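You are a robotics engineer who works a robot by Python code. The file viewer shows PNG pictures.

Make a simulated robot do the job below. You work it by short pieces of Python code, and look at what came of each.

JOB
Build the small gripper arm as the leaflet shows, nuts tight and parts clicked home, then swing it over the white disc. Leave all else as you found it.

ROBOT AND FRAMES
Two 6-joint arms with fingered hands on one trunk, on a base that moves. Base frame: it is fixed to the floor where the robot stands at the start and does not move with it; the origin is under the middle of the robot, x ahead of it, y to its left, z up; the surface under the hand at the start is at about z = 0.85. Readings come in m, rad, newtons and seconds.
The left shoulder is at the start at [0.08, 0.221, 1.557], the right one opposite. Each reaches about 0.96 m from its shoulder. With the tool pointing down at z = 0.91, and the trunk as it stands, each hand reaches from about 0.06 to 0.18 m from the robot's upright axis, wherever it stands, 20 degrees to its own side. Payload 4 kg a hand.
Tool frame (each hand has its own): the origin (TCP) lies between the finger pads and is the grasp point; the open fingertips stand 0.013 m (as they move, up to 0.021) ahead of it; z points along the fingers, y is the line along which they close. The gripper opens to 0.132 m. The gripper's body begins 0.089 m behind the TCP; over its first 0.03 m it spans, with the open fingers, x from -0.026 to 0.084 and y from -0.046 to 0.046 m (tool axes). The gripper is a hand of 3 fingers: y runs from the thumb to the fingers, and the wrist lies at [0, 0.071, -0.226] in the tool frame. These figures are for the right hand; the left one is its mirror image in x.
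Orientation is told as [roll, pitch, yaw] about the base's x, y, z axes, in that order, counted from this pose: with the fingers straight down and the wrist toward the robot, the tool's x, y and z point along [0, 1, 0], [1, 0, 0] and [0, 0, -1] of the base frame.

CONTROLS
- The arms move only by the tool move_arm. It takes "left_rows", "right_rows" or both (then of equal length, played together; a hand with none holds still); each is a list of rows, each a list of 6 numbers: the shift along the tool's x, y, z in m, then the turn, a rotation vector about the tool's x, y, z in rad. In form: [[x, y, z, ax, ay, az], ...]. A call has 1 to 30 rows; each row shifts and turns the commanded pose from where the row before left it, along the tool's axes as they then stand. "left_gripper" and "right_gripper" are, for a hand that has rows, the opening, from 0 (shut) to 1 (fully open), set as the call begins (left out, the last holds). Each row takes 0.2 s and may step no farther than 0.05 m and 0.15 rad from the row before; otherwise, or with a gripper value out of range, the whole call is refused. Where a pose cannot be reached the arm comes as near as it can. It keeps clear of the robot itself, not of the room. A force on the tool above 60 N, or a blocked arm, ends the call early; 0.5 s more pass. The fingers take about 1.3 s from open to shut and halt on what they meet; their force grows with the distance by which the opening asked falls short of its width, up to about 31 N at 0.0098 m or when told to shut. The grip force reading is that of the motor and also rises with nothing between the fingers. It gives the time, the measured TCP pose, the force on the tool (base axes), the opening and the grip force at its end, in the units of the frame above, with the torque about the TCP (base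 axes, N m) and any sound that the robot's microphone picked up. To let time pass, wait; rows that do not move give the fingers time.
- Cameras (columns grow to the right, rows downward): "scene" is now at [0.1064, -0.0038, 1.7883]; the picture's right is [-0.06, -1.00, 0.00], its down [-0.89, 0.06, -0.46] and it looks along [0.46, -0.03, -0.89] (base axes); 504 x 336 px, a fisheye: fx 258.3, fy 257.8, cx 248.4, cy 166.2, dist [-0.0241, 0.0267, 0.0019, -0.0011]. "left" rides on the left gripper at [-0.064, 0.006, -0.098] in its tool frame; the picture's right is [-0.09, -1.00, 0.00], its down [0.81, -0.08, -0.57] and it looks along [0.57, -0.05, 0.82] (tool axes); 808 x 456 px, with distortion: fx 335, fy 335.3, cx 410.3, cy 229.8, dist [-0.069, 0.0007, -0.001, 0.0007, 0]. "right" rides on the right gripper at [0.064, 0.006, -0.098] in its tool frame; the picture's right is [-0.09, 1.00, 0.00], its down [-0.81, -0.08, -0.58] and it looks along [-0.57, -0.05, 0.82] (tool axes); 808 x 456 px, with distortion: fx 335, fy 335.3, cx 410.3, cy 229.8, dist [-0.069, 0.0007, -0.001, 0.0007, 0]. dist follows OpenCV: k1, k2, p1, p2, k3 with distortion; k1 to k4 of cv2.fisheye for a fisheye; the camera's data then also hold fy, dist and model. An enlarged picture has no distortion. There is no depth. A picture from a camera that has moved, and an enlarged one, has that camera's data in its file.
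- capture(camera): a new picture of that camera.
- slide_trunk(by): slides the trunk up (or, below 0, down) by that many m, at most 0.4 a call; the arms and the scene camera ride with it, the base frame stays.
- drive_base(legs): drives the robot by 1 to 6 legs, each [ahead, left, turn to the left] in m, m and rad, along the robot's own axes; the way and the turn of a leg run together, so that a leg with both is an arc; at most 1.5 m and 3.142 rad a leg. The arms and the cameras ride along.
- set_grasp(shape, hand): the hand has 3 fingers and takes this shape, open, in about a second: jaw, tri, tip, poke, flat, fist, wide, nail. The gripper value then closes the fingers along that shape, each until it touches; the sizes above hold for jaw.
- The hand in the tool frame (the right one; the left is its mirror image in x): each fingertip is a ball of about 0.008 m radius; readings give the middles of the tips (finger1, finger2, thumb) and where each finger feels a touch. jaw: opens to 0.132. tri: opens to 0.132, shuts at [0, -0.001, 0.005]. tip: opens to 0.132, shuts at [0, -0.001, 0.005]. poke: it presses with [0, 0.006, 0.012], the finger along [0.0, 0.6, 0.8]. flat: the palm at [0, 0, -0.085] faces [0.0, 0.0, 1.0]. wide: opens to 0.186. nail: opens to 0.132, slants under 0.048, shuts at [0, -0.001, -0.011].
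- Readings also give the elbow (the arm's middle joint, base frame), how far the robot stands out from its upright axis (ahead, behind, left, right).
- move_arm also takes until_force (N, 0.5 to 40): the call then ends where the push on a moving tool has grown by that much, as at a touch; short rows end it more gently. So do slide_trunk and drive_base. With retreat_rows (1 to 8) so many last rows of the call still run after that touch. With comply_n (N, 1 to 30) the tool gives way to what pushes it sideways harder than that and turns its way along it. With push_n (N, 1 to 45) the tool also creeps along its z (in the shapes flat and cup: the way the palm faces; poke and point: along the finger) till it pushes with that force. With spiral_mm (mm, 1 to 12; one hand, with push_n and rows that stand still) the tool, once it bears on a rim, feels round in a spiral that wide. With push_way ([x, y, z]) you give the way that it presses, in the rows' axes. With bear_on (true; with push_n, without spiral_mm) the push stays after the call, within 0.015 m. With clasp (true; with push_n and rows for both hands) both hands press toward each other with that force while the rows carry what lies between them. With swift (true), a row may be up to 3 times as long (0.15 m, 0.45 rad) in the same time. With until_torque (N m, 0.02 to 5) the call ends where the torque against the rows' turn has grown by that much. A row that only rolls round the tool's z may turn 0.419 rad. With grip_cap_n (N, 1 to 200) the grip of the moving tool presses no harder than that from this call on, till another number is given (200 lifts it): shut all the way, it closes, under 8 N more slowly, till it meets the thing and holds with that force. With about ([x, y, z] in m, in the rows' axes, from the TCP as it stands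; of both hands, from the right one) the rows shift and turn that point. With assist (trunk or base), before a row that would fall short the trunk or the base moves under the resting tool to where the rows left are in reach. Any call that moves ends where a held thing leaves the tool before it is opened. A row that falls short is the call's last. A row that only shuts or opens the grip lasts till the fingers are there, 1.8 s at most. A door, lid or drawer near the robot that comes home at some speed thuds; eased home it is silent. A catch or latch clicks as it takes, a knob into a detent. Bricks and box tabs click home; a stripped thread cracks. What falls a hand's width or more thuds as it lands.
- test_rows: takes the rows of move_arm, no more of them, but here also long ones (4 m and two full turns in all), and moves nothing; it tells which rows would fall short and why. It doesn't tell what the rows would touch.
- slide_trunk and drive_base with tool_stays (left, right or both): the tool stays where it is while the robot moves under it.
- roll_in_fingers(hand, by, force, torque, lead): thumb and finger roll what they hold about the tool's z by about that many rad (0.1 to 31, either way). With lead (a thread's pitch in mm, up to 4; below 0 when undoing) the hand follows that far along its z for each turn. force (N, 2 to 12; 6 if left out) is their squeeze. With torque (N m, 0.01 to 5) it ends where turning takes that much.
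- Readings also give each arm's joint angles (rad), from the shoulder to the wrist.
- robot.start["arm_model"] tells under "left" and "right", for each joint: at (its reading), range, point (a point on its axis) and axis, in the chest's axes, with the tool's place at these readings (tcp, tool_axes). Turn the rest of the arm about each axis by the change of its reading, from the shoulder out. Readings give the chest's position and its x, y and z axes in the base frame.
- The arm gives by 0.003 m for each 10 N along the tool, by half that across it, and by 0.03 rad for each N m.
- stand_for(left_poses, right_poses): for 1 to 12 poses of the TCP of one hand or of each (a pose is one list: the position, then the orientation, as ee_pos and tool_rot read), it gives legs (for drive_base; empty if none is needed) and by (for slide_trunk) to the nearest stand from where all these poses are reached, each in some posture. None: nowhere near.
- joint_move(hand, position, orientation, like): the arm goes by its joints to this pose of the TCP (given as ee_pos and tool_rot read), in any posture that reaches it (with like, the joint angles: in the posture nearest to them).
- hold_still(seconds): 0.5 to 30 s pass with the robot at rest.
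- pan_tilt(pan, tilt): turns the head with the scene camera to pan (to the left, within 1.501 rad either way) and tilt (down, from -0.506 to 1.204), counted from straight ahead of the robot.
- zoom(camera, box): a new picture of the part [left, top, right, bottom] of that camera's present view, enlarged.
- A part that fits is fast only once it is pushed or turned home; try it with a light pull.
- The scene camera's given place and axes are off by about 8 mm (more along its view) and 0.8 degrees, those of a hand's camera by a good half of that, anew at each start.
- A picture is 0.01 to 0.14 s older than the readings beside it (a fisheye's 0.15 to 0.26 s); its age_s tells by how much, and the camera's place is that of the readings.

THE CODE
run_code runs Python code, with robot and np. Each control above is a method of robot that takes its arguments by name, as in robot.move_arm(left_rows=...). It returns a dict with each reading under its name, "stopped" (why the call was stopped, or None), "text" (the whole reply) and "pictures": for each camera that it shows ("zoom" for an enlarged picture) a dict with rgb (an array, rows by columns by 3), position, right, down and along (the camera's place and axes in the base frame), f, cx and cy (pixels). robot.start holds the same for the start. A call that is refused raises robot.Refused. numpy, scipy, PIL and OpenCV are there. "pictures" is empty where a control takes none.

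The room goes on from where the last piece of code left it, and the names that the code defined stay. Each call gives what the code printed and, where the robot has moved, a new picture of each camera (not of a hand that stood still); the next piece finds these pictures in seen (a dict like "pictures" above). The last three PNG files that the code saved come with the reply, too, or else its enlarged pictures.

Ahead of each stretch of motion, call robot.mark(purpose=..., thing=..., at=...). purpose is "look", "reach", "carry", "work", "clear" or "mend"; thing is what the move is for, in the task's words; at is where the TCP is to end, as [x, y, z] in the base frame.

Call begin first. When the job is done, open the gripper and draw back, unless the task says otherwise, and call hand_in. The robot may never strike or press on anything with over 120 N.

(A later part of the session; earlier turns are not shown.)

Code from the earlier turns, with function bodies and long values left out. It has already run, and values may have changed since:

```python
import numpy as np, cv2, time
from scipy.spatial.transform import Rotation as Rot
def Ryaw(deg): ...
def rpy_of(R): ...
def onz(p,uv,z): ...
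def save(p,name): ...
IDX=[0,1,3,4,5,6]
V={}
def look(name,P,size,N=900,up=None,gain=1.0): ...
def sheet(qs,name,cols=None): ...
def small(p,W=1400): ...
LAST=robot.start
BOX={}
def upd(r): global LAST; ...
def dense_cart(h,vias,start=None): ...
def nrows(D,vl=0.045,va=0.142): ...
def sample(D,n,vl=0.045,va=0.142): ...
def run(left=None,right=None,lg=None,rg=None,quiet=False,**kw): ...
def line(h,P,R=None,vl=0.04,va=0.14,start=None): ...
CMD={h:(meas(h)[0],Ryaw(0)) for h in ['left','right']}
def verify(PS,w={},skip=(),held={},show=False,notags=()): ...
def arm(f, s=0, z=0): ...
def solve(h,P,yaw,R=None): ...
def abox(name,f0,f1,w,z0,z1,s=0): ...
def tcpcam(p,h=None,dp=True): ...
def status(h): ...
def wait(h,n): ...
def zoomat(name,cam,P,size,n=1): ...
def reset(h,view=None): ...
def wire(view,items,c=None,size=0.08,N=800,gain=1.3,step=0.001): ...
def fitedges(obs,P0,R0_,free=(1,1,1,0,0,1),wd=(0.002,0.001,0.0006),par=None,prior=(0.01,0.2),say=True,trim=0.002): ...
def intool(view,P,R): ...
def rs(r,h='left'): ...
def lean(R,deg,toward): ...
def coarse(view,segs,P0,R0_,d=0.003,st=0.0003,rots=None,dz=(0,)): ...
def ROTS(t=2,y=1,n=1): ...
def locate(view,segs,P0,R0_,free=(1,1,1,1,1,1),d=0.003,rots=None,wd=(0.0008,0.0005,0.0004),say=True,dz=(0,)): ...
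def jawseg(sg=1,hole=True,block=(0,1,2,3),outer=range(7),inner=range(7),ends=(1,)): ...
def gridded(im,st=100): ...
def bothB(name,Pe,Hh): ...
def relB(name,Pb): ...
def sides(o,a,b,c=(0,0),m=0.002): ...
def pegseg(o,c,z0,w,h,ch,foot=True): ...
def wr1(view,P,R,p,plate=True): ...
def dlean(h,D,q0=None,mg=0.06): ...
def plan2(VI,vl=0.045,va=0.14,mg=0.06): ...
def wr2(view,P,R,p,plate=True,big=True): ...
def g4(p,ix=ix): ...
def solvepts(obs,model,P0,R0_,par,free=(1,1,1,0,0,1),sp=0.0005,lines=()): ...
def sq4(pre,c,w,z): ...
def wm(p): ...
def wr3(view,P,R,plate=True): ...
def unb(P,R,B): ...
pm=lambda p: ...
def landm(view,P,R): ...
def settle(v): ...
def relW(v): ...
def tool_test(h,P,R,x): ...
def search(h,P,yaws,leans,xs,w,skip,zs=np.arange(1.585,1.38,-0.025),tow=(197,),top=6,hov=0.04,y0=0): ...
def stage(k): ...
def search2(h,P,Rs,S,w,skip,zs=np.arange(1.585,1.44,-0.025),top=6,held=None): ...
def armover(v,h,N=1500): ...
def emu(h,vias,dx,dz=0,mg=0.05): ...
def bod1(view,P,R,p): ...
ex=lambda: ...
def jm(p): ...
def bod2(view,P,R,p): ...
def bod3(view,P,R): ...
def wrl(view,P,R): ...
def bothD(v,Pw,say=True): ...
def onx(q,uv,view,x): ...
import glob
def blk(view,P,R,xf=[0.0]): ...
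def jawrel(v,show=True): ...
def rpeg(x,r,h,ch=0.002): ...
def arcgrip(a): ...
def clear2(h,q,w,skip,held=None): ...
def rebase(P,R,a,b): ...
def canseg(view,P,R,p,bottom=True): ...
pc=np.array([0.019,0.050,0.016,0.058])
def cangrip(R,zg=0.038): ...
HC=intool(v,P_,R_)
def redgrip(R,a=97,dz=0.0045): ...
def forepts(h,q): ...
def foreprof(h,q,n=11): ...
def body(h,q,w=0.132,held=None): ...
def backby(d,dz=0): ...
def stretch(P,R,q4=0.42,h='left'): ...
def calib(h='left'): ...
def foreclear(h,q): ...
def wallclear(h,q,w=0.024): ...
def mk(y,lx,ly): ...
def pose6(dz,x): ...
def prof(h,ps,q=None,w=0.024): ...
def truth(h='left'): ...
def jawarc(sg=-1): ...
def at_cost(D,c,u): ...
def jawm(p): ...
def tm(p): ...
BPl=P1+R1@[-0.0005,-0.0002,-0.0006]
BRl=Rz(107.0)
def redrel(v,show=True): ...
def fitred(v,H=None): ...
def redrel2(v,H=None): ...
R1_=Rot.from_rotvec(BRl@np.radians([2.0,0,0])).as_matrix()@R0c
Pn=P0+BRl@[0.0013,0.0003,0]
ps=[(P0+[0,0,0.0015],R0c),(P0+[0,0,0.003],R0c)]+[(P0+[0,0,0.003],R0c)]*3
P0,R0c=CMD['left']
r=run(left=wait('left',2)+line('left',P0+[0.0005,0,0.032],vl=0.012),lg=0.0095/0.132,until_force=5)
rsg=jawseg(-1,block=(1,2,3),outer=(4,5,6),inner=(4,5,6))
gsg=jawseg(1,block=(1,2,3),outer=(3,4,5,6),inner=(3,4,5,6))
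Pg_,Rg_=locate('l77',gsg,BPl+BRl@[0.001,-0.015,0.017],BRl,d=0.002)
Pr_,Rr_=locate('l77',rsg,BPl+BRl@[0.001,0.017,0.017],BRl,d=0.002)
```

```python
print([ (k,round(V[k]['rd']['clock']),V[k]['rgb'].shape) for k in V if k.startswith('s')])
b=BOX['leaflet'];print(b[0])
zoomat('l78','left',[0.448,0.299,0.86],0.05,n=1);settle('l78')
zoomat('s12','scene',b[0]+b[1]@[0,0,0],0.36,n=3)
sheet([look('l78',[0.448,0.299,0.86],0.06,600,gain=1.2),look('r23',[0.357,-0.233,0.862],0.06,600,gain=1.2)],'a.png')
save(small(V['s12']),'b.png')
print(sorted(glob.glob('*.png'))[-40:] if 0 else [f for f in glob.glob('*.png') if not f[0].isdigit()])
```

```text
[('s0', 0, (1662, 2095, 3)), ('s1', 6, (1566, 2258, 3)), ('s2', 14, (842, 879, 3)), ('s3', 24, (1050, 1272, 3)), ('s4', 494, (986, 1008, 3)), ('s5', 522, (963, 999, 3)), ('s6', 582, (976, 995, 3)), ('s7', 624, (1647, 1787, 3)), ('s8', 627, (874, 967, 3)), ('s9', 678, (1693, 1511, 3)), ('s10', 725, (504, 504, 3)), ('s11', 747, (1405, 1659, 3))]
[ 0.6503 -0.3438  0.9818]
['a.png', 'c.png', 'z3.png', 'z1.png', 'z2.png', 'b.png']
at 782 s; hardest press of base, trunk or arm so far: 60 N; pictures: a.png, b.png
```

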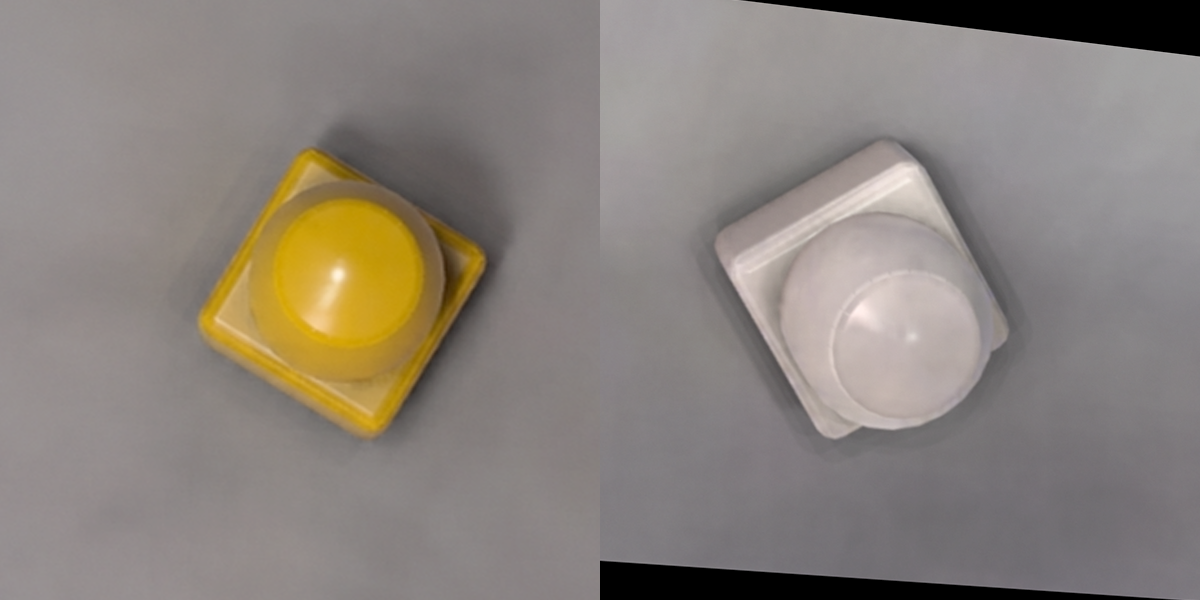

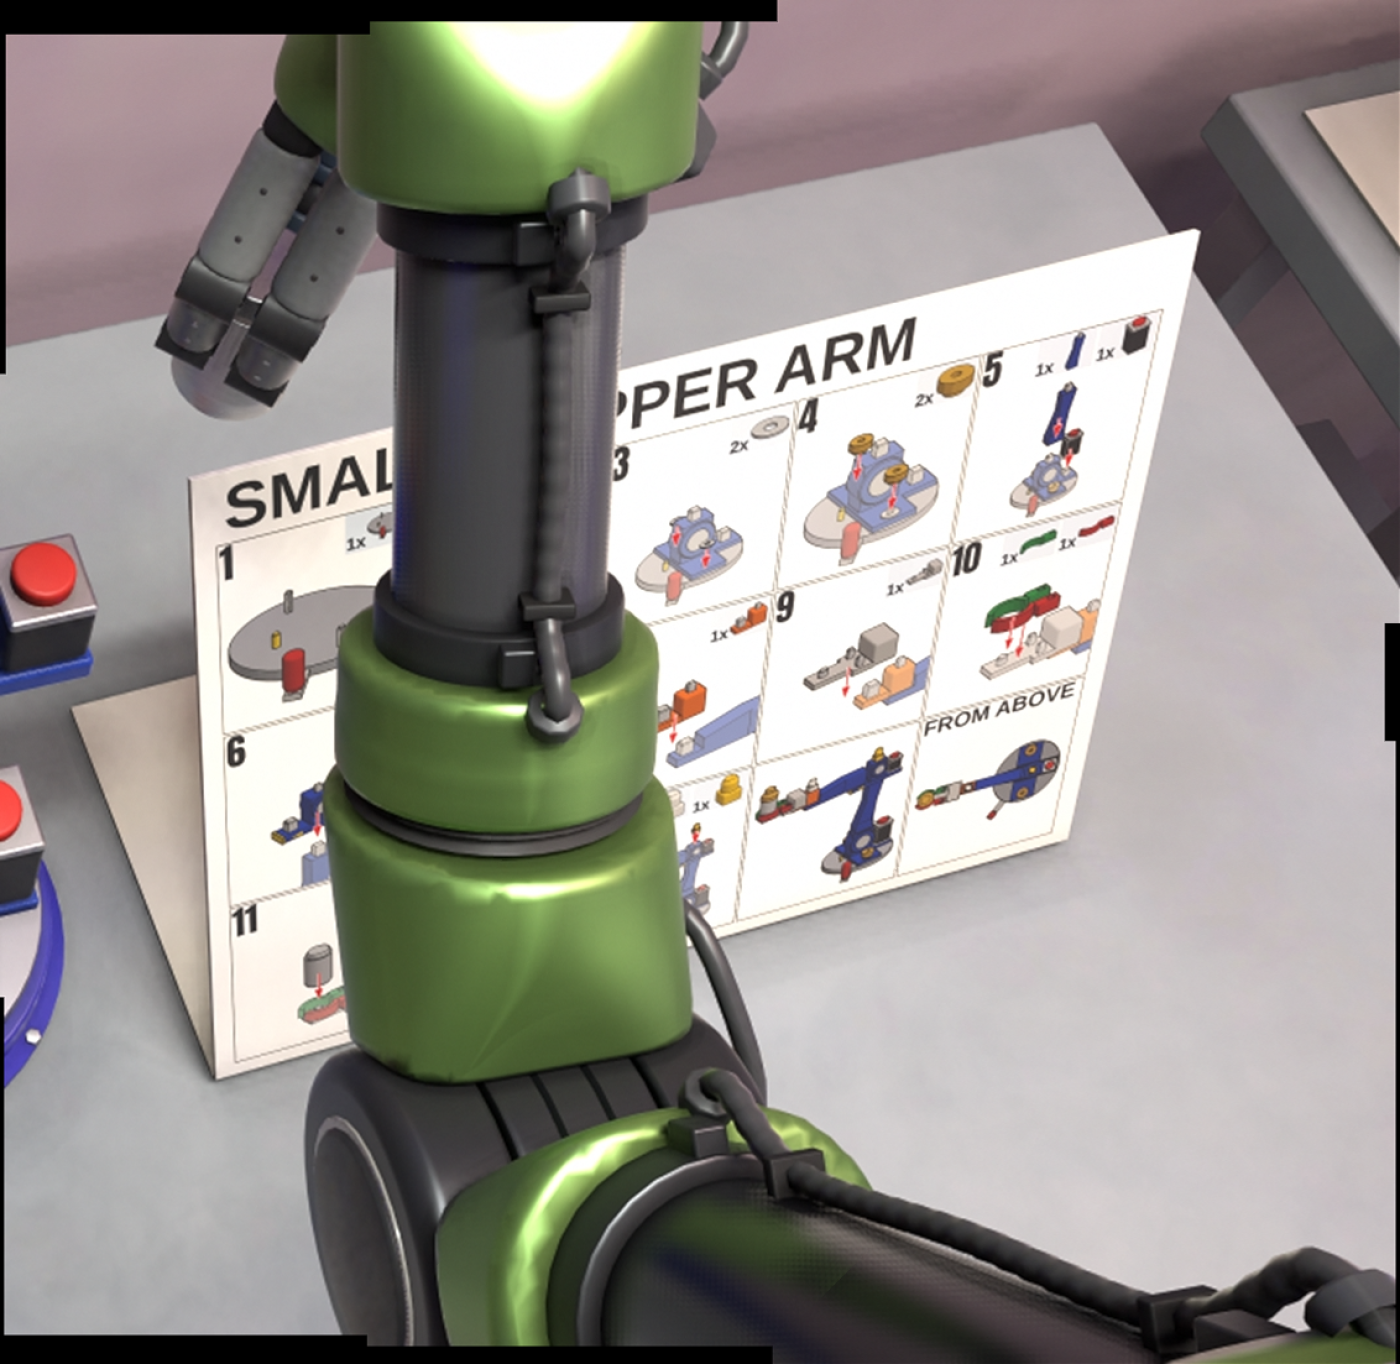

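```python
q=look('l78',[0.448,0.299,0.86],0.06,600);C=np.array([onz(q,u,0.860) for u in((312,146),(490,260),(373,441),(195,325))]).reshape(4,3)
YL=C.mean(0);e=np.diff(np.r_[C,C[:1]],axis=0);print(YL,np.linalg.norm(e,axis=1),np.degrees(np.arctan2(e[:,1],e[:,0]))%90)
q=look('r23',[0.357,-0.233,0.862],0.06,600);C=np.array([onz(q,u,0.862) for u in((130,272),(315,160),(412,340),(232,442))]).reshape(4,3)
WL=C.mean(0);e=np.diff(np.r_[C,C[:1]],axis=0);print(WL,np.linalg.norm(e,axis=1),np.degrees(np.arctan2(e[:,1],e[:,0]))%90)
abox('m_red',0.205,0.285,0.03,1.144,1.168,s=0.016);upd(LAST)
EL=arm(-0.015,0.001,1.1053+0.059+0.003);WPG=arm(0.1468,0.0015,1.1274+0.0345+0.003)
def opts(h,P,yaws,skip,w=0.03,leans=((0,0),)):
    for y in yaws:
      for l,t in leans:
        R=lean(Ryaw(y),l,t);q,m=solve(h,P,y,R);q2,m2=solve(h,P+[0,0,0.03],y,R);print(' ',h[0],y,l,t,round(float(m),2),round(float(m2),2),q[IDX].round(2),clear2(h,q,w,skip))
print('yellow pick');opts('left',np.r_[YL[:2],0.866],(-178,-88,2,92),('table','yellow'))
print('yellow place');opts('left',EL+[0,0,0.012],(-163,-73,17,107),('table','m_el','m_elq'));opts('right',EL+[0,0,0.012],(-163,-73,17,107),('table','m_el','m_elq'))
print('white pick');opts('right',np.r_[WL[:2],0.866],(-140,-50,40,130),('table','white'))
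print('white place');opts('right',WPG+[0,0,0.012],(-163,-73,17,107),('table','m_wr','m_wrq'))
```

```text
[0.4513 0.3019 0.86  ] [0.0212 0.0216 0.0212 0.0215] [89.1974 88.9845 88.8176 88.9349]
[ 0.3584 -0.2353  0.862 ] [0.0213 0.0215 0.021  0.0207] [52.3618 50.9402 50.3622 51.9053]
yellow pick
  l -178 0 0 0.37 0.33 [ 0.25 -0.28  1.59  0.33 -0.67  2.63] {'model': 0.051}
  l -88 0 0 0.64 0.57 [-0.04 -0.13  1.46 -0.71 -1.37 -1.44] {'model': -0.005}
  l 2 0 0 0.01 -0.09 [ 0.13  0.09  1.22 -0.14 -2.   -0.22] {'model': 0.007}
  l 92 0 0 0.35 0.27 [ 0.38 -0.04  1.37  0.62 -1.66  1.07] {}
yellow place
  l -163 0 0 0.31 0.25 [-0.73  0.3   1.89 -0.54 -1.69 -2.43] {'model': 0.014}
  l -73 0 0 -0.48 -0.53 [-0.7   0.54  1.5  -0.72 -2.49 -1.16] {'model': 0.007}
  l 17 0 0 -0.46 -0.51 [-0.52  0.54  1.51  0.74 -2.47  1.2 ] {'model': 0.014}
  l 107 0 0 0.33 0.26 [-0.5   0.29  1.89  0.52 -1.68  2.46] {'model': 0.007}
  r -163 0 0 0.03 0.01 [-0.41  0.1   2.15 -0.14 -1.57 -2.97] {'model': 0.014}
  r -73 0 0 -0.03 -0.08 [-0.21  0.25  1.96  0.8  -2.03  2.03] {'model': 0.007}
  r 17 0 0 -0.78 -0.85 [-0.35  0.43  1.68  0.3  -2.79  0.4 ] {'model': 0.014}
  r 107 0 0 -0.22 -0.27 [-0.53  0.31  1.87 -0.87 -2.23 -1.78] {'model': 0.007}
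white pick
  r -140 0 0 0.56 0.53 [ 0.54 -0.59  1.78  0.76 -1.    1.65] {}
  r -50 0 0 0.13 0.05 [ 0.39 -0.36  1.65  0.39 -1.88  0.6 ] {}
  r 40 0 0 0.1 0.02 [-0.06 -0.35  1.65 -0.35 -1.9  -0.54] {}
  r 130 0 0 0.57 0.54 [-0.26 -0.58  1.78 -0.76 -1.08 -1.57] {}
white place
  r -163 0 0 0.33 0.3 [-0.78  0.25  1.95 -0.37 -1.59 -2.67] {'model': 0.002}
  r -73 0 0 0.2 0.14 [-0.57  0.32  1.84  0.66 -1.81  2.23] {'model': -0.009}
  r 17 0 0 -0.59 -0.65 [-0.64  0.55  1.48  0.57 -2.6   0.86] {'model': 0.002}
  r 107 0 0 -0.34 -0.39 [-0.82  0.49  1.58 -0.81 -2.35 -1.45] {'model': -0.009}
at 782 s; hardest press of base, trunk or arm so far: 60 N; pictures: none, as the robot has not moved
```

```python
reset('left','l77')
def fitcan(v,H):
    Pt,Rt=tcpcam(v);Ph,Rh=Pt+Rt@H[0],Rt@H[1];best=None
    P_,R_=Ph,Rh
    for k in range(2):P_,R_,_=fitedges([(v,canseg(v,P_,R_,pc))],P_,R_,free=(1,1,1,1,1,1),wd=(0.002,0.001,0.0006,0.0005) if k==0 else (0.0006,0.0004),say=False)
    print(v,'can moved in hand',(Rh.T@(P_-Ph)*1000).round(2),Rot.from_matrix(Rh.T@R_).as_rotvec(degrees=True).round(2));return P_,R_
Pt,Rt=CMD['right'];zoomat('r39','right',Pt+Rt@[0,0,0.008],0.06,n=1);settle('r39')
P_,R_=fitcan('r39',HC);HC=intool('r39',P_,R_);print(HC[0],'axis in tool',HC[1][:,2].round(3))
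save(wire('r39',[(canseg('r39',P_,R_,pc),P_,R_)],size=0.09,N=800)['rgb'],'a.png')
def upright(H,yaw):
    """tool orientation with this yaw that holds the round part upright"""
    R=Ryaw(yaw);a=R@H[1][:,2];v=np.cross(a,[0,0,1]);return Rot.from_rotvec(v/np.linalg.norm(v)*np.arccos(a[2])).as_matrix()@R
RP=BPl+BRl@[0.043,0.001,0.0008]
Rv=upright(HC,190);Pv=RP+BRl@[0.024,0,0.032]-Rv@HC[0];print(Pv,np.degrees(rpy_of(Rv)))
RLy=lean(Ryaw(-147),6,130);PLy=np.r_[YL[:2],0.874]
upd(LAST);opts('left',EL+[0,0,0.022],(-129,),('table','m_el','m_elq'),leans=((6,148),(9,148)))
P0,R0c=CMD['left'];PR0,RR0=CMD['right']
VI={'left':[([0.478,0.29,1.2],lean(Ryaw(-148),10,-30)),([0.472,0.36,1.14],lean(Ryaw(-142),2,0)),([0.46,0.335,1.0],lean(Ryaw(-145),4,130)),(PLy+[0,0,0.04],RLy)],
    'right':[([0.58,0.05,1.265],upright(HC,174)),(Pv+[0.015,-0.04,0.025],upright(HC,187)),(Pv,Rv)]}
D={h:dlean(h,dense_cart(h,v)) for h,v in VI.items()}
nL=nrows(D['left'],0.04,0.14);nR=nrows(D['right'],0.036,0.14)
PS={'left':sample(D['left'],nL,0.04,0.14),'right':wait('right',3)+sample(D['right'],nR,0.036,0.14)}
n=max(map(len,PS.values()))+1
for h in PS:PS[h]+=[PS[h][-1]]*(n-len(PS[h]))
hcan=[(HC[0]+HC[1]@[0.012*np.cos(t),0.012*np.sin(t),0.007],0.008) for t in np.arange(6)*1.047]
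verify(PS,w={'left':0.04},skip=('table',),held={'right':hcan},show=True)
```

```text
r39 can moved in hand [ 0.61  1.12 -1.05] [ 2.13  1.34 -2.66]
[ 0.0036 -0.0033  0.0405] axis in tool [-0.104  0.141 -0.985]
[0.4891 0.2538 1.2186] [  -6.0423   -8.1089 -169.5713]
  l -129 6 148 0.07 0.02 [-0.76  0.34  1.84 -0.77 -1.94 -1.94] {'model': 0.018}
  l -129 9 148 0.1 0.05 [-0.76  0.32  1.88 -0.76 -1.9  -1.91] {'model': 0.018}
0 [0.4753 0.2274 1.196 ] [ -12.   -6. -155.] [-0.26  0.01  2.33 -0.49 -1.87 -2.9 ] True 0.1 (0.0135, 'm_red', 'tip')
1 [0.4769 0.2503 1.1989] [ -11.   -6. -152.] [-0.18  0.01  2.34 -0.46 -1.86 -2.91] True 0.09 (0.0193, 'm_green', 'tip')
2 [0.478  0.2868 1.2   ] [  -9.   -5. -148.] [-0.05  0.01  2.34 -0.41 -1.83 -2.92] True 0.08 (0.0219, 'm_red', 'tip')
3 [0.4768 0.3228 1.188 ] [  -6.   -4. -145.] [ 0.09 -0.02  2.34 -0.33 -1.75 -2.92] True 0.08 (0.0393, 'm_red', 'tip')
4 [0.4741 0.3509 1.1621] [  -3.   -2. -143.] [ 0.2  -0.07  2.3  -0.25 -1.61 -2.91] True 0.09 (0.0591, 'm_red', 'tip')
5 [0.4707 0.3594 1.1259] [  -0.   -1. -142.] [ 0.26 -0.14  2.25 -0.19 -1.46 -2.89] True 0.11 (0.062, 'm_red', 'finger')
6 [0.4675 0.3545 1.0878] [   1.   -1. -143.] [ 0.27 -0.21  2.19 -0.16 -1.31 -2.87] True 0.13 (0.0608, 'm_red', 'finger')
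7 [0.4644 0.347  1.0502] [   3.   -0. -144.] [ 0.27 -0.26  2.12 -0.14 -1.18 -2.86] True 0.14 (0.052, 'm_green', 'palm')
8 [0.4612 0.3382 1.0128] [   4.    0. -145.] [ 0.26 -0.3   2.04 -0.13 -1.05 -2.85] True 0.15 (0.0479, 'm_red', 'palm')
9 [0.4577 0.3278 0.9759] [   5.    0. -146.] [ 0.25 -0.32  1.95 -0.12 -0.93 -2.83] True 0.17 (0.0383, 'm_red', 'wrist')
10 [0.4543 0.3146 0.9419] [   5.    1. -146.] [ 0.22 -0.34  1.86 -0.14 -0.82 -2.79] True 0.21 (0.0323, 'm_red', 'wrist')
11 [0.452  0.3051 0.9209] [   6.    1. -147.] [ 0.19 -0.34  1.8  -0.15 -0.76 -2.75] True 0.25 (0.0259, 'yellow', 'tip')
12 [0.4513 0.3019 0.914 ] [   6.    1. -147.] [ 0.18 -0.34  1.78 -0.16 -0.74 -2.74] True 0.26 (0.0191, 'yellow', 'tip')
13 [0.4513 0.3019 0.914 ] [   6.    1. -147.] [ 0.18 -0.34  1.78 -0.16 -0.74 -2.74] True 0.26 (0.0191, 'yellow', 'tip')
14 [0.4513 0.3019 0.914 ] [   6.    1. -147.] [ 0.18 -0.34  1.78 -0.16 -0.74 -2.74] True 0.26 (0.0191, 'yellow', 'tip')
15 [0.4513 0.3019 0.914 ] [   6.    1. -147.] [ 0.18 -0.34  1.78 -0.16 -0.74 -2.74] True 0.26 (0.0191, 'yellow', 'tip')
16 [0.4513 0.3019 0.914 ] [   6.    1. -147.] [ 0.18 -0.34  1.78 -0.16 -0.74 -2.74] True 0.26 (0.0191, 'yellow', 'tip')
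17 [0.4513 0.3019 0.914 ] [   6.    1. -147.] [ 0.18 -0.34  1.78 -0.16 -0.74 -2.74] True 0.26 (0.0191, 'yellow', 'tip')
18 [0.4513 0.3019 0.914 ] [   6.    1. -147.] [ 0.18 -0.34  1.78 -0.16 -0.74 -2.74] True 0.26 (0.0191, 'yellow', 'tip')
left 19 rows; joint margin 0.08, largest joint step 0.15 bad [] clearance (0.0135, 'm_red', 'tip', 0) end q [ 0.18 -0.34  1.78 -0.16 -0.74 -2.74]
0 [ 0.6306 -0.1266  1.2593] [ -7.  -8. 156.] [-0.12  0.35  2.13 -0.26 -1.94 -2.6 ] True 0.06 (0.0667, 'm_motB', 'held')
1 [ 0.6306 -0.1266  1.2593] [ -7.  -8. 156.] [-0.12  0.35  2.13 -0.26 -1.94 -2.6 ] True 0.06 (0.0667, 'm_motB', 'held')
2 [ 0.6306 -0.1266  1.2593] [ -7.  -8. 156.] [-0.12  0.35  2.13 -0.26 -1.94 -2.6 ] True 0.06 (0.0667, 'm_motB', 'held')
3 [ 0.6292 -0.1201  1.2599] [ -7.  -8. 157.] [-0.14  0.35  2.12 -0.27 -1.94 -2.6 ] True 0.06 (0.0644, 'm_motB', 'held')
4 [ 0.6249 -0.1006  1.2614] [ -7.  -8. 159.] [-0.18  0.35  2.12 -0.27 -1.95 -2.6 ] True 0.06 (0.0608, 'm_motB', 'held')
5 [ 0.6174 -0.07    1.2632] [ -7.  -8. 162.] [-0.25  0.36  2.12 -0.28 -1.95 -2.6 ] True 0.06 (0.055, 'm_elq', 'held')
6 [ 0.6085 -0.0379  1.2643] [ -7.  -8. 166.] [-0.33  0.37  2.1  -0.3  -1.95 -2.59] True 0.06 (0.0449, 'm_elq', 'held')
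7 [ 0.5989 -0.0061  1.2648] [ -6.  -8. 169.] [-0.4   0.38  2.08 -0.31 -1.95 -2.58] True 0.06 (0.0456, 'm_elq', 'held')
8 [0.5885 0.0256 1.265 ] [ -6.  -8. 172.] [-0.47  0.4   2.05 -0.31 -1.95 -2.57] True 0.06 (0.0563, 'm_elq', 'held')
9 [0.5774 0.057  1.265 ] [ -6.  -8. 175.] [-0.54  0.42  2.02 -0.32 -1.94 -2.55] True 0.07 (0.0702, 'm_fore', 'held')
10 [0.5646 0.0877 1.2638] [ -6.  -8. 178.] [-0.61  0.44  1.99 -0.33 -1.93 -2.53] True 0.08 (0.0544, 'm_wrq', 'held')
11 [0.5504 0.1176 1.2612] [  -6.   -8. -180.] [-0.68  0.45  1.95 -0.34 -1.91 -2.51] True 0.09 (0.0429, 'm_wrq', 'held')
12 [0.5355 0.1472 1.2573] [  -6.   -8. -178.] [-0.74  0.47  1.91 -0.35 -1.89 -2.49] True 0.11 (0.0386, 'm_wrq', 'held')
13 [0.5209 0.1766 1.2521] [  -6.   -8. -175.] [-0.8   0.48  1.86 -0.36 -1.87 -2.46] True 0.14 (0.0358, 'm_body', 'held')
14 [0.5072 0.2062 1.2455] [  -6.   -8. -173.] [-0.86  0.51  1.8  -0.36 -1.83 -2.43] True 0.17 (0.034, 'm_body', 'held')
15 [0.4965 0.2334 1.234 ] [  -6.   -8. -171.] [-0.9   0.53  1.72 -0.36 -1.78 -2.41] True 0.22 (0.0242, 'm_red', 'held')
16 [0.4909 0.2487 1.2225] [  -6.   -8. -170.] [-0.92  0.53  1.67 -0.36 -1.74 -2.39] True 0.26 (0.0128, 'm_red', 'held')
17 [0.4891 0.2538 1.2186] [  -6.   -8. -170.] [-0.93  0.53  1.65 -0.36 -1.73 -2.38] True 0.28 (0.0089, 'm_red', 'held')
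18 [0.4891 0.2538 1.2186] [  -6.   -8. -170.] [-0.93  0.53  1.65 -0.36 -1.73 -2.38] True 0.28 (0.0089, 'm_red', 'held')
right 19 rows; joint margin 0.06, largest joint step 0.08 bad [] clearance (0.0089, 'm_red', 'held', 17) end q [-0.93  0.53  1.65 -0.36 -1.73 -2.38]
arm to arm 0.0447 [(np.float64(0.0385), np.float64(0.0877)), (np.float64(0.0333), np.float64(0.0614))]
every row is in reach
at 782 s; hardest press of base, trunk or arm so far: 60 N; pictures: scene, a.png
```

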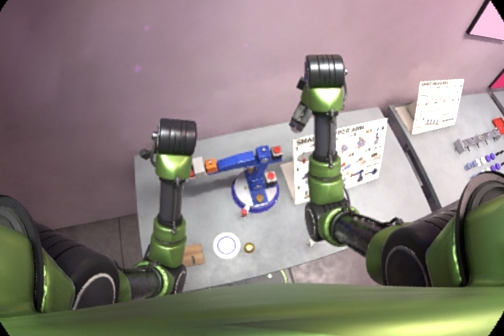

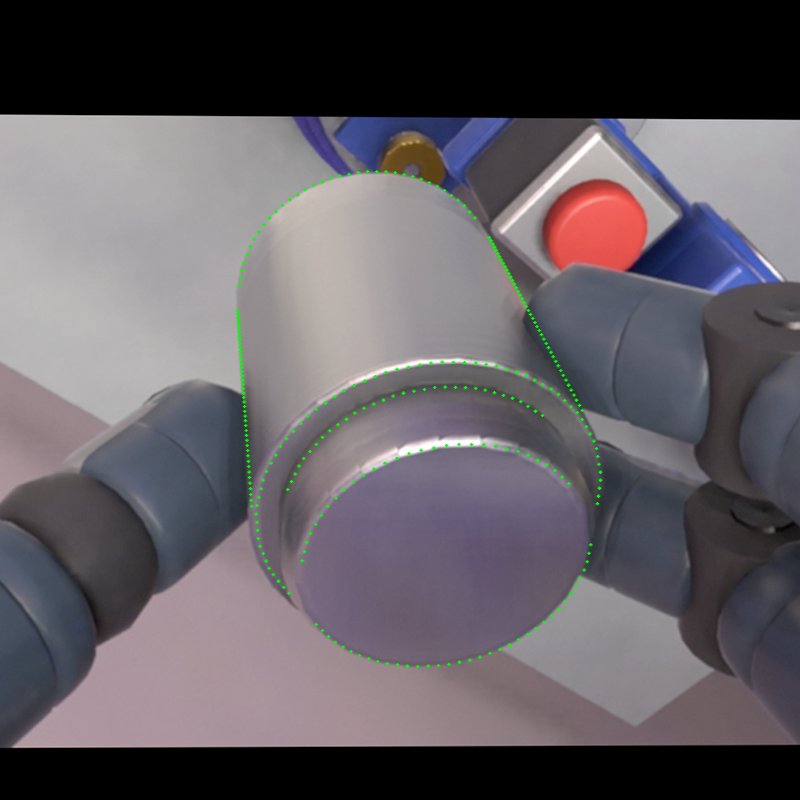

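```python
robot.mark(purpose='reach',thing='yellow lamp',at=[float(x) for x in PLy])
ps=sample(D['left'],nL,0.04,0.14)
r=run(left=ps+[ps[-1]],lg=0.04/0.132);print([l for l in r['text'].split('\n') if 'lean' in l or 'heard' in l])
zoomat('s13','scene',BPl+BRl@[0.02,0,0.01],0.1,n=1)
q=look('s13',BPl+BRl@[0.025,0,0.01],0.11,1100,gain=1.2,up=[0,0,1]);save(q['rgb'],'a.png')
zoomat('l79','left',np.r_[YL[:2],0.865],0.05,n=1);settle('l79');save(gridded(look('l79',np.r_[YL[:2],0.865],0.05,900,gain=1.2)['rgb']),'b.png')
```

```text
t=785.3 stopped: None {'right_touch': [[0.0103, 0.0194, 0.0032], [-0.0091, 0.0181, 0.0039], [0.0007, -0.017, 0.0045]], "left joints allow a turn about the tool's z of": [0.0, -2.094], 'hardest press of base, trunk or arm so far': '60 N', 'stops so far': 1}
  left [0.4486 0.301  0.9137] [   6.19    0.57 -146.85] err mm [-2.7 -0.9 -0.3] F [0.4, -0.1, -0.4] M [0.01, 0.01, -0.02] w 0.0389 grip 0.1 q [ 0.18 -0.36  1.79 -0.16 -0.74 -2.74] chest z 1.5856
[]
at 785 s; hardest press of base, trunk or arm so far: 60 N; pictures: scene, left, a.png, b.png
```

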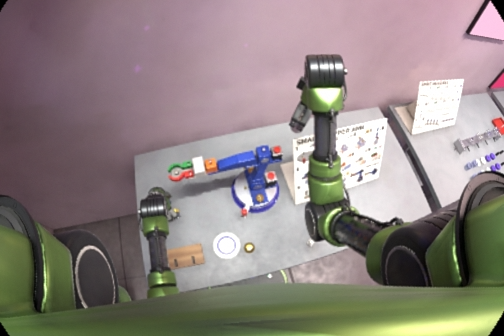

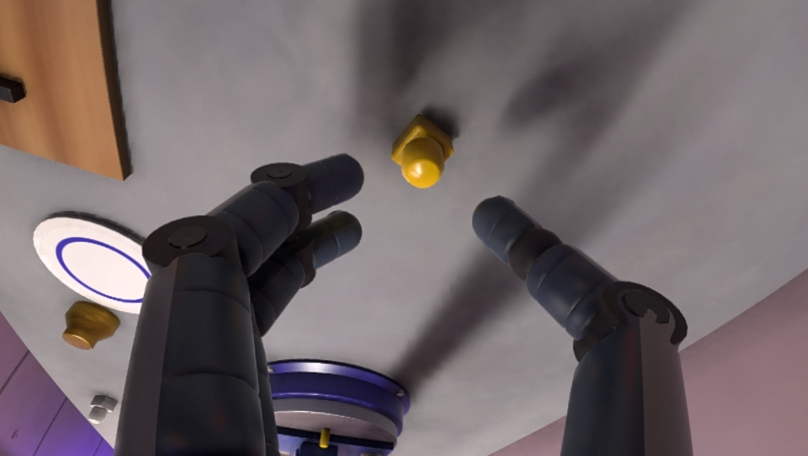

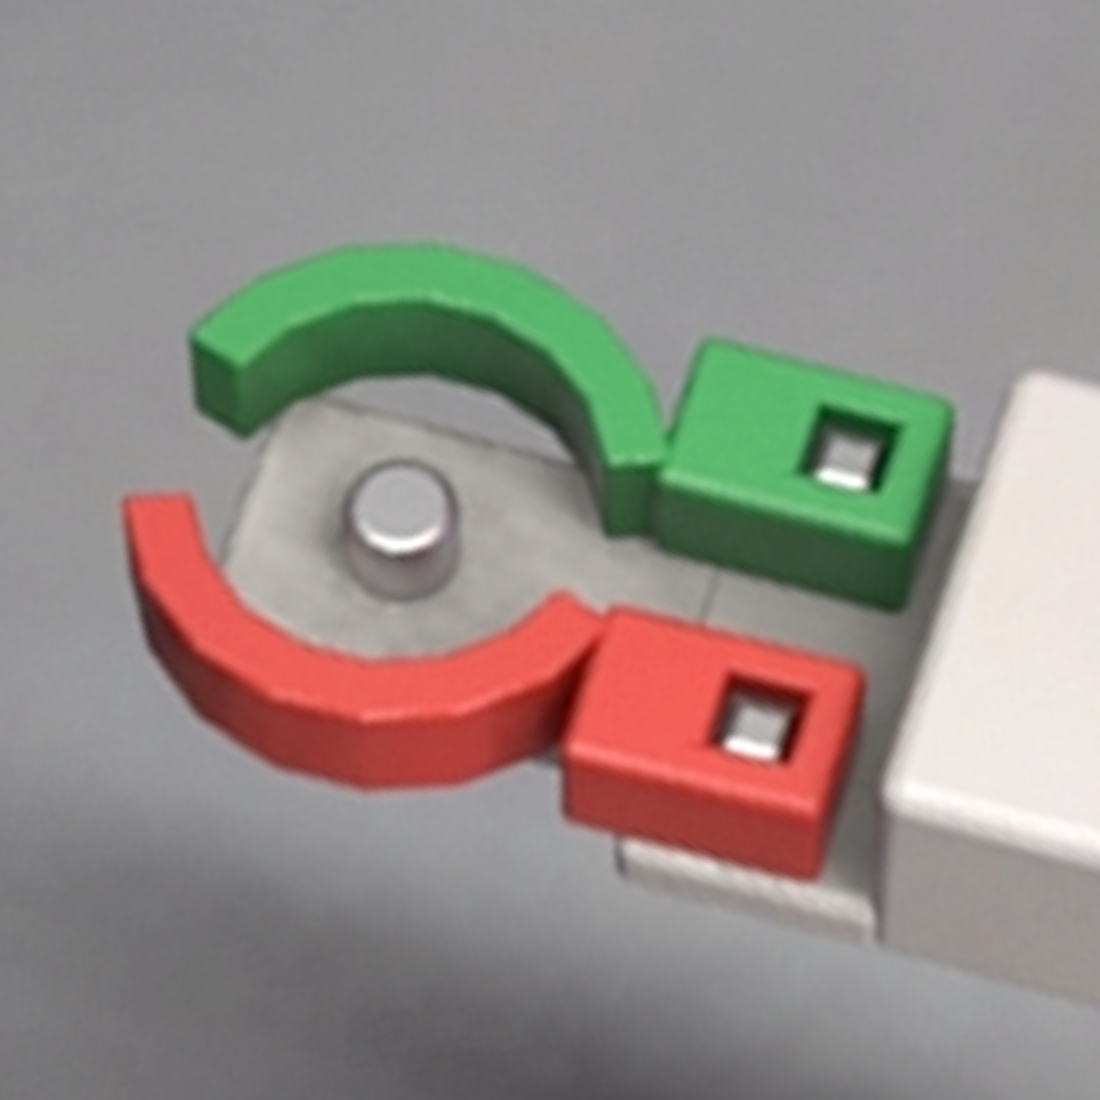

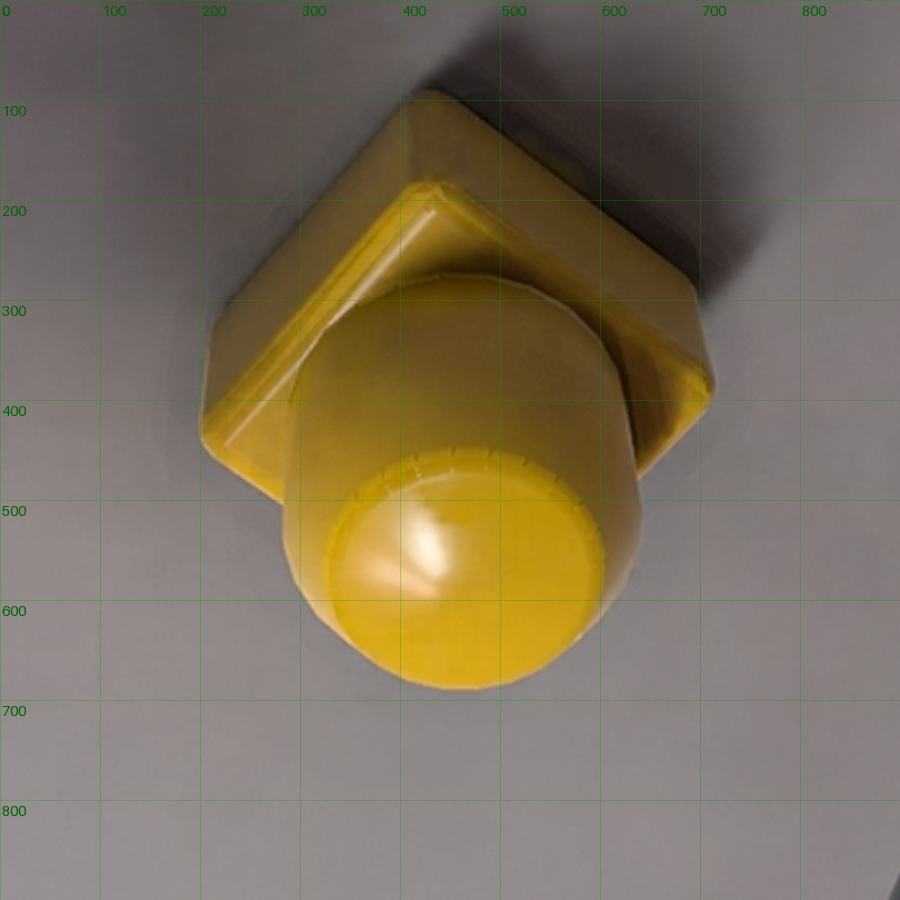

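```python
robot.mark(purpose='carry',thing='grey can',at=[float(x) for x in RP-Rv@HC[0]])
ps=sample(D['right'],nR,0.036,0.14);verify({'right':ps},skip=('table',),held={'right':hcan})
r=run(right=ps+[ps[-1]]);print([l for l in r['text'].split('\n') if 'lean' in l or 'heard' in l])
zoomat('r40','right',RP+BRl@[-0.002,0,0.03],0.09,n=2);settle('r40');save(small(V['r40']),'a.png');status('right')
```

```text
right 15 rows; joint margin 0.06, largest joint step 0.08 bad [] clearance (0.0089, 'm_red', 'held', 14) end q [-0.93  0.53  1.66 -0.36 -1.73 -2.38]
arm to arm 0.0471 [(np.float64(0.0333), np.float64(0.0614))]
every row is in reach

t=788.9 stopped: None {'right_touch': [[0.0105, 0.0189, 0.0044], [-0.0088, 0.0169, 0.0032], [-0.0002, -0.0166, 0.0039]], "right joints allow a turn about the tool's z of": [0.524, -0.698], 'hardest press of base, trunk or arm so far': '60 N', 'stops so far': 1}
  right [0.4867 0.2564 1.2214] [  -6.13   -7.79 -169.6 ] err mm [-2.4  2.6  2.8] F [-0.5, 0.4, -1.0] M [0.01, -0.03, -0.02] w 0.0308 grip 30.8 q [-0.94  0.53  1.68 -0.37 -1.74 -2.38] chest z 1.5862
[]
right cam tcp [0.487  0.2557 1.2196] [  -6.19   -7.66 -169.58] | read [0.4867 0.2564 1.2214] [  -6.13   -7.79 -169.6 ] | cmd [0.4891 0.2538 1.2186] [  -6.04   -8.1  -169.57] | cam-cmd [-2.1  1.8  0.9] read-cmd [-2.4  2.6  2.8]
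at 789 s; hardest press of base, trunk or arm so far: 60 N; pictures: scene, right, a.png
```

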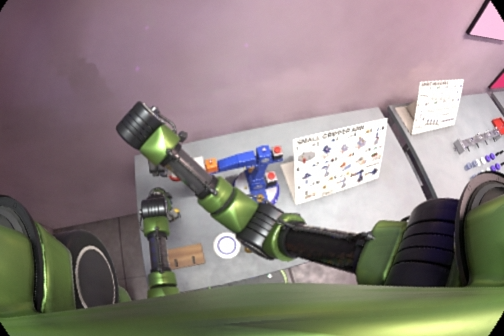

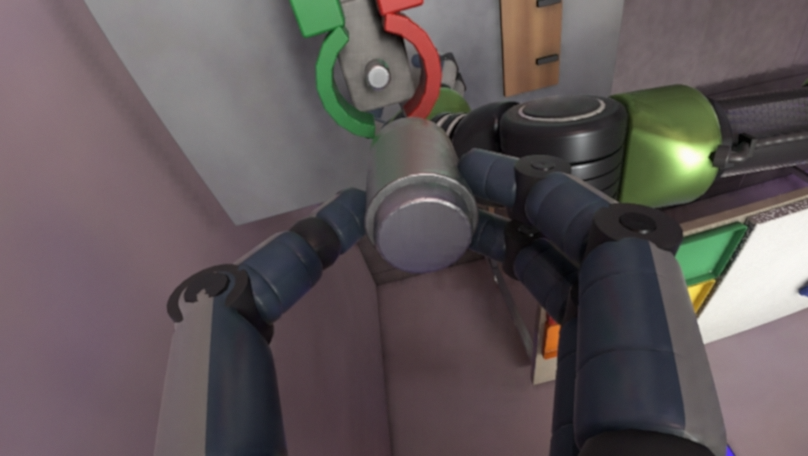

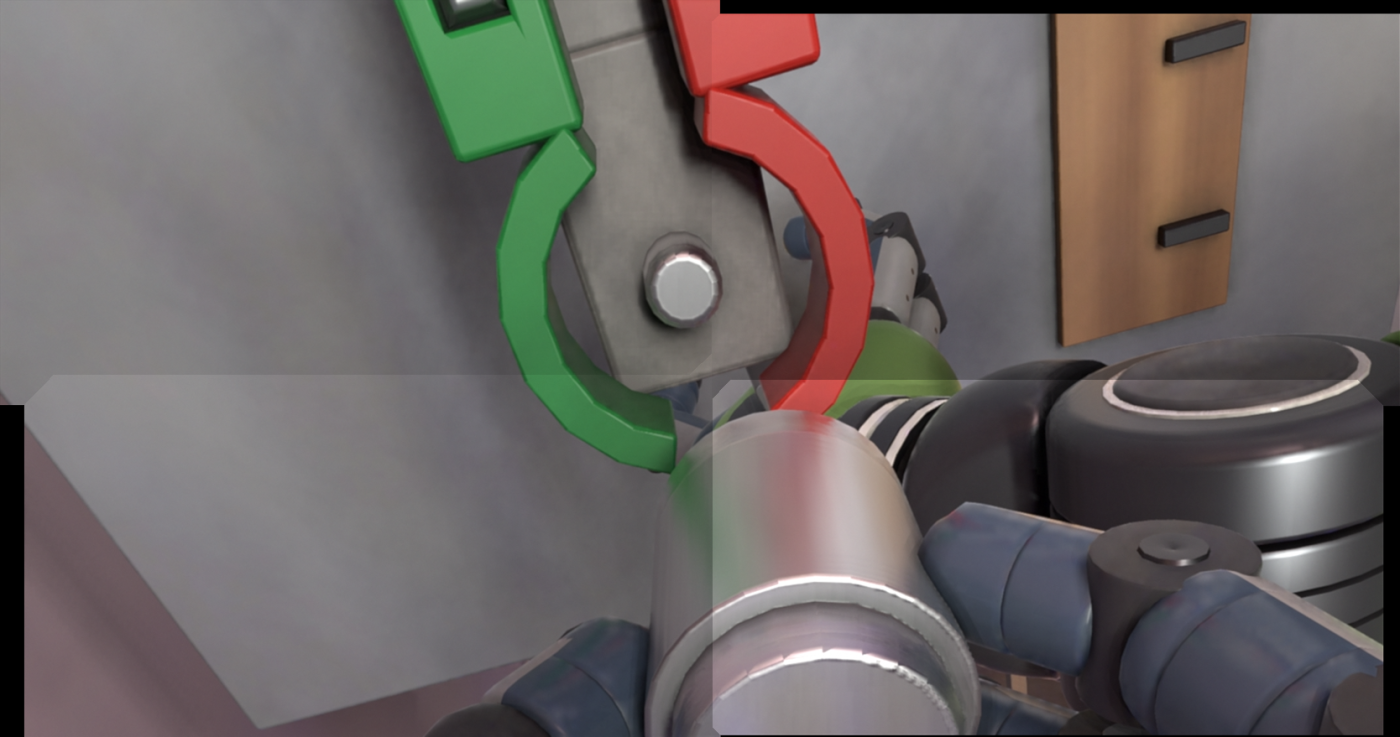

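```python
Pt,Rt=CMD['right'];zoomat('r40c','right',Pt+Rt@[0,0,0.008],0.06,n=1);settle('r40c')
Pc_,Rc_=fitcan('r40c',HC);HC=intool('r40c',Pc_,Rc_);print(HC[0],'axis',Rc_[:,2])
zoomat('r40b','right',RP+BRl@[-0.008,0,0.012],0.066,n=1);settle('r40b')
gs=jawseg(1,hole=False,block=(0,),outer=range(0,6),inner=range(0,6),ends=());rs_=jawseg(-1,hole=False,block=(0,),outer=range(0,6),inner=range(0,5),ends=())
Pg_,Rg_=locate('r40',gs,BPl+BRl@[0,-0.016,0.016],BRl,free=(1,1,1,0,0,1),d=0.004);print(BRl.T@(Pg_-BPl)*1000)
Pr_,Rr_=locate('r40',rs_,Pg_+BRl@[0,0.032,0],BRl,free=(1,1,1,0,1,1),d=0.002,rots=ROTS(0,1));print(BRl.T@(Pr_-Pg_)*1000)
Bq=Pg_+Rg_@[0,0.016,-0.016]
save(wire('r40',[(gs,Pg_,Rg_,(255,0,255)),(rs_,Pr_,Rr_,(0,255,255)),(rpeg(0.042,0.006,0.0115),Bq,Rg_,(255,255,0))],c=RP+[0,0,0.012],size=0.075,N=1100,gain=1.2),'a.png')
save(wire('r40c',[(canseg('r40c',Pc_,Rc_,pc),Pc_,Rc_)],size=0.09,N=800)['rgb'],'b.png')
```

```text
r40c can moved in hand [ 1.18 -0.2  -2.78] [-0.67 -0.82 -2.55]
[ 0.0028 -0.0043  0.0433] axis [-0.021  -0.0161  0.9997]
fit [0.5249 0.194  1.1632] rpy [  0.     0.   108.71] par [] rms mm 0.07
[ -1.677  -18.1502  18.0399]
fit [0.4929 0.1838 1.1654] rpy [ -4.8    1.48 107.26] par [] rms mm 0.07
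[-0.415  33.6277  2.2544]
at 789 s; hardest press of base, trunk or arm so far: 60 N; pictures: a.png, b.png
```

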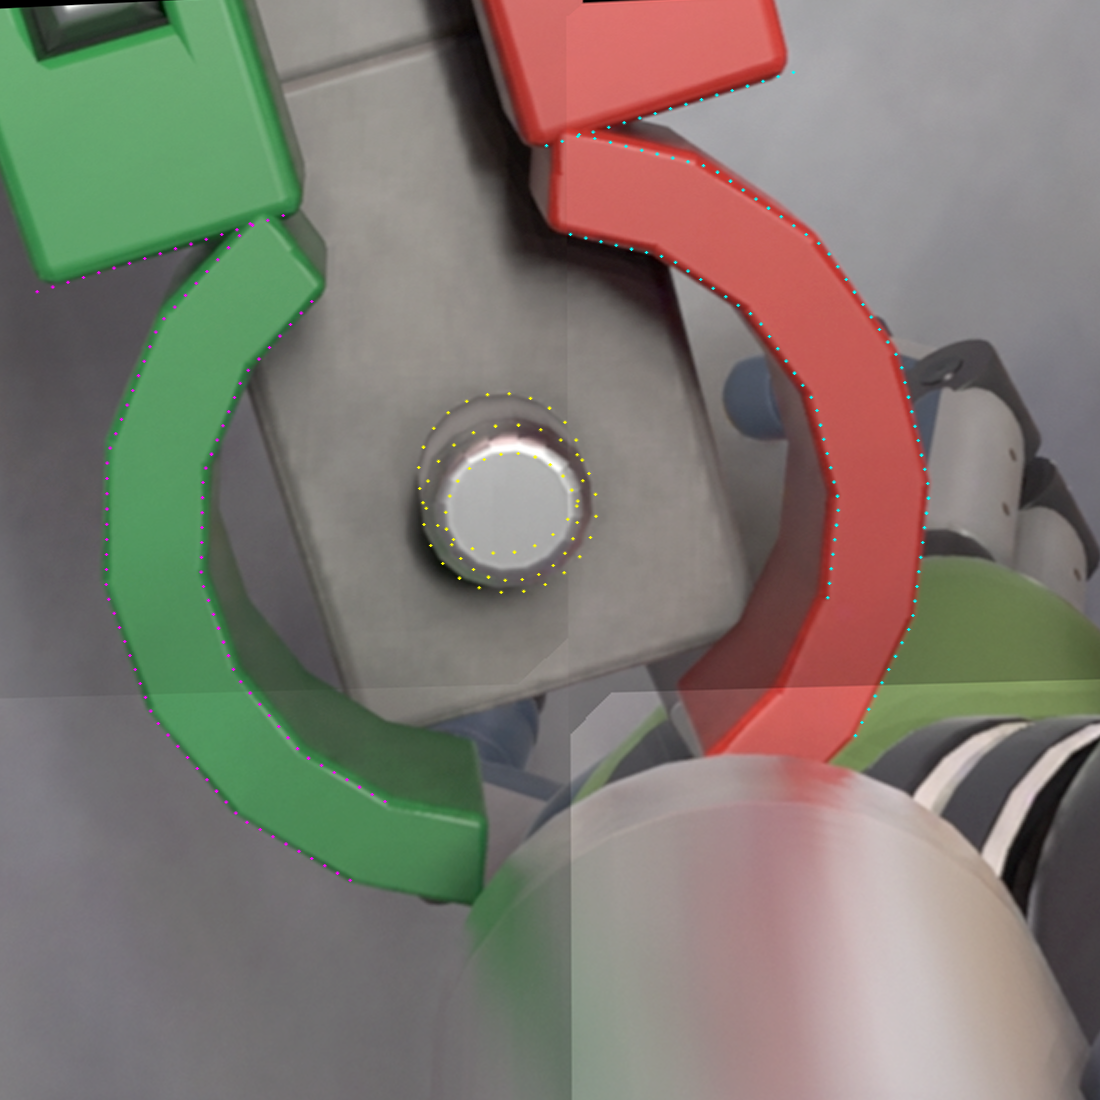

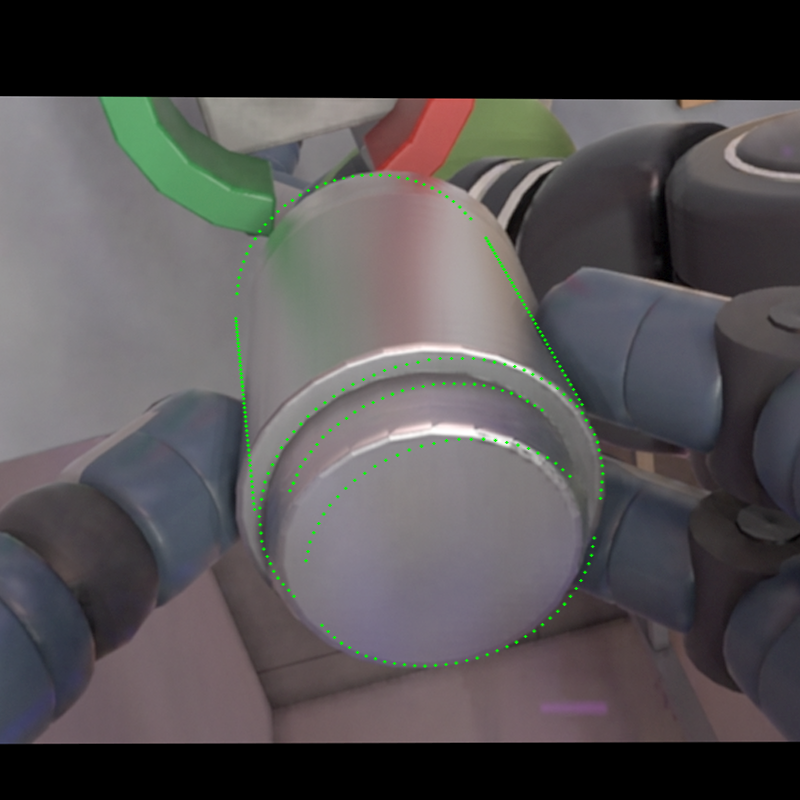

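```python
def fitcan(v,H,t=6,n=2,d=0.0015):
    Pt,Rt=tcpcam(v);Ph,Rh=Pt+Rt@H[0],Rt@H[1]
    P_,R_=coarse(v,canseg(v,Ph,Rh,pc),Ph,Rh,d=d,st=0.0005,rots=ROTS(t,0,n))
    for k in range(3):P_,R_,_=fitedges([(v,canseg(v,P_,R_,pc))],P_,R_,free=(1,1,1,1,1,1),wd=(0.0012,0.0007,0.0005) if k==0 else (0.0005,0.0004),say=(k==2))
    Hn=intool(v,P_,R_);print(v,'can in hand',Hn[0],'axis in tool',Hn[1][:,2].round(3),'world',R_[:,2].round(3));return P_,R_
Hold=intool('r39',*fitcan('r39',(np.array([0.0036,-0.0033,0.0405]),HC[1])))
Pc_,Rc_=fitcan('r40c',Hold);HC=intool('r40c',Pc_,Rc_)
save(wire('r40c',[(canseg('r40c',Pc_,Rc_,pc),Pc_,Rc_)],size=0.075,N=1000)['rgb'],'b.png')
```

```text
fit [ 0.6266 -0.1235  1.2191] rpy [ 0.42 -1.24 45.02] par [] rms mm 0.07
r39 can in hand [ 0.0036 -0.0033  0.0405] axis in tool [-0.104  0.141 -0.984] world [-0.01 -0.02  1.  ]
fit [0.4824 0.256  1.1796] rpy [ 4.32 -1.21 77.37] par [] rms mm 0.05
r40c can in hand [ 0.0037 -0.0012  0.041 ] axis in tool [-0.059  0.072 -0.996] world [ 0.069 -0.037  0.997]
at 789 s; hardest press of base, trunk or arm so far: 60 N; pictures: b.png
```

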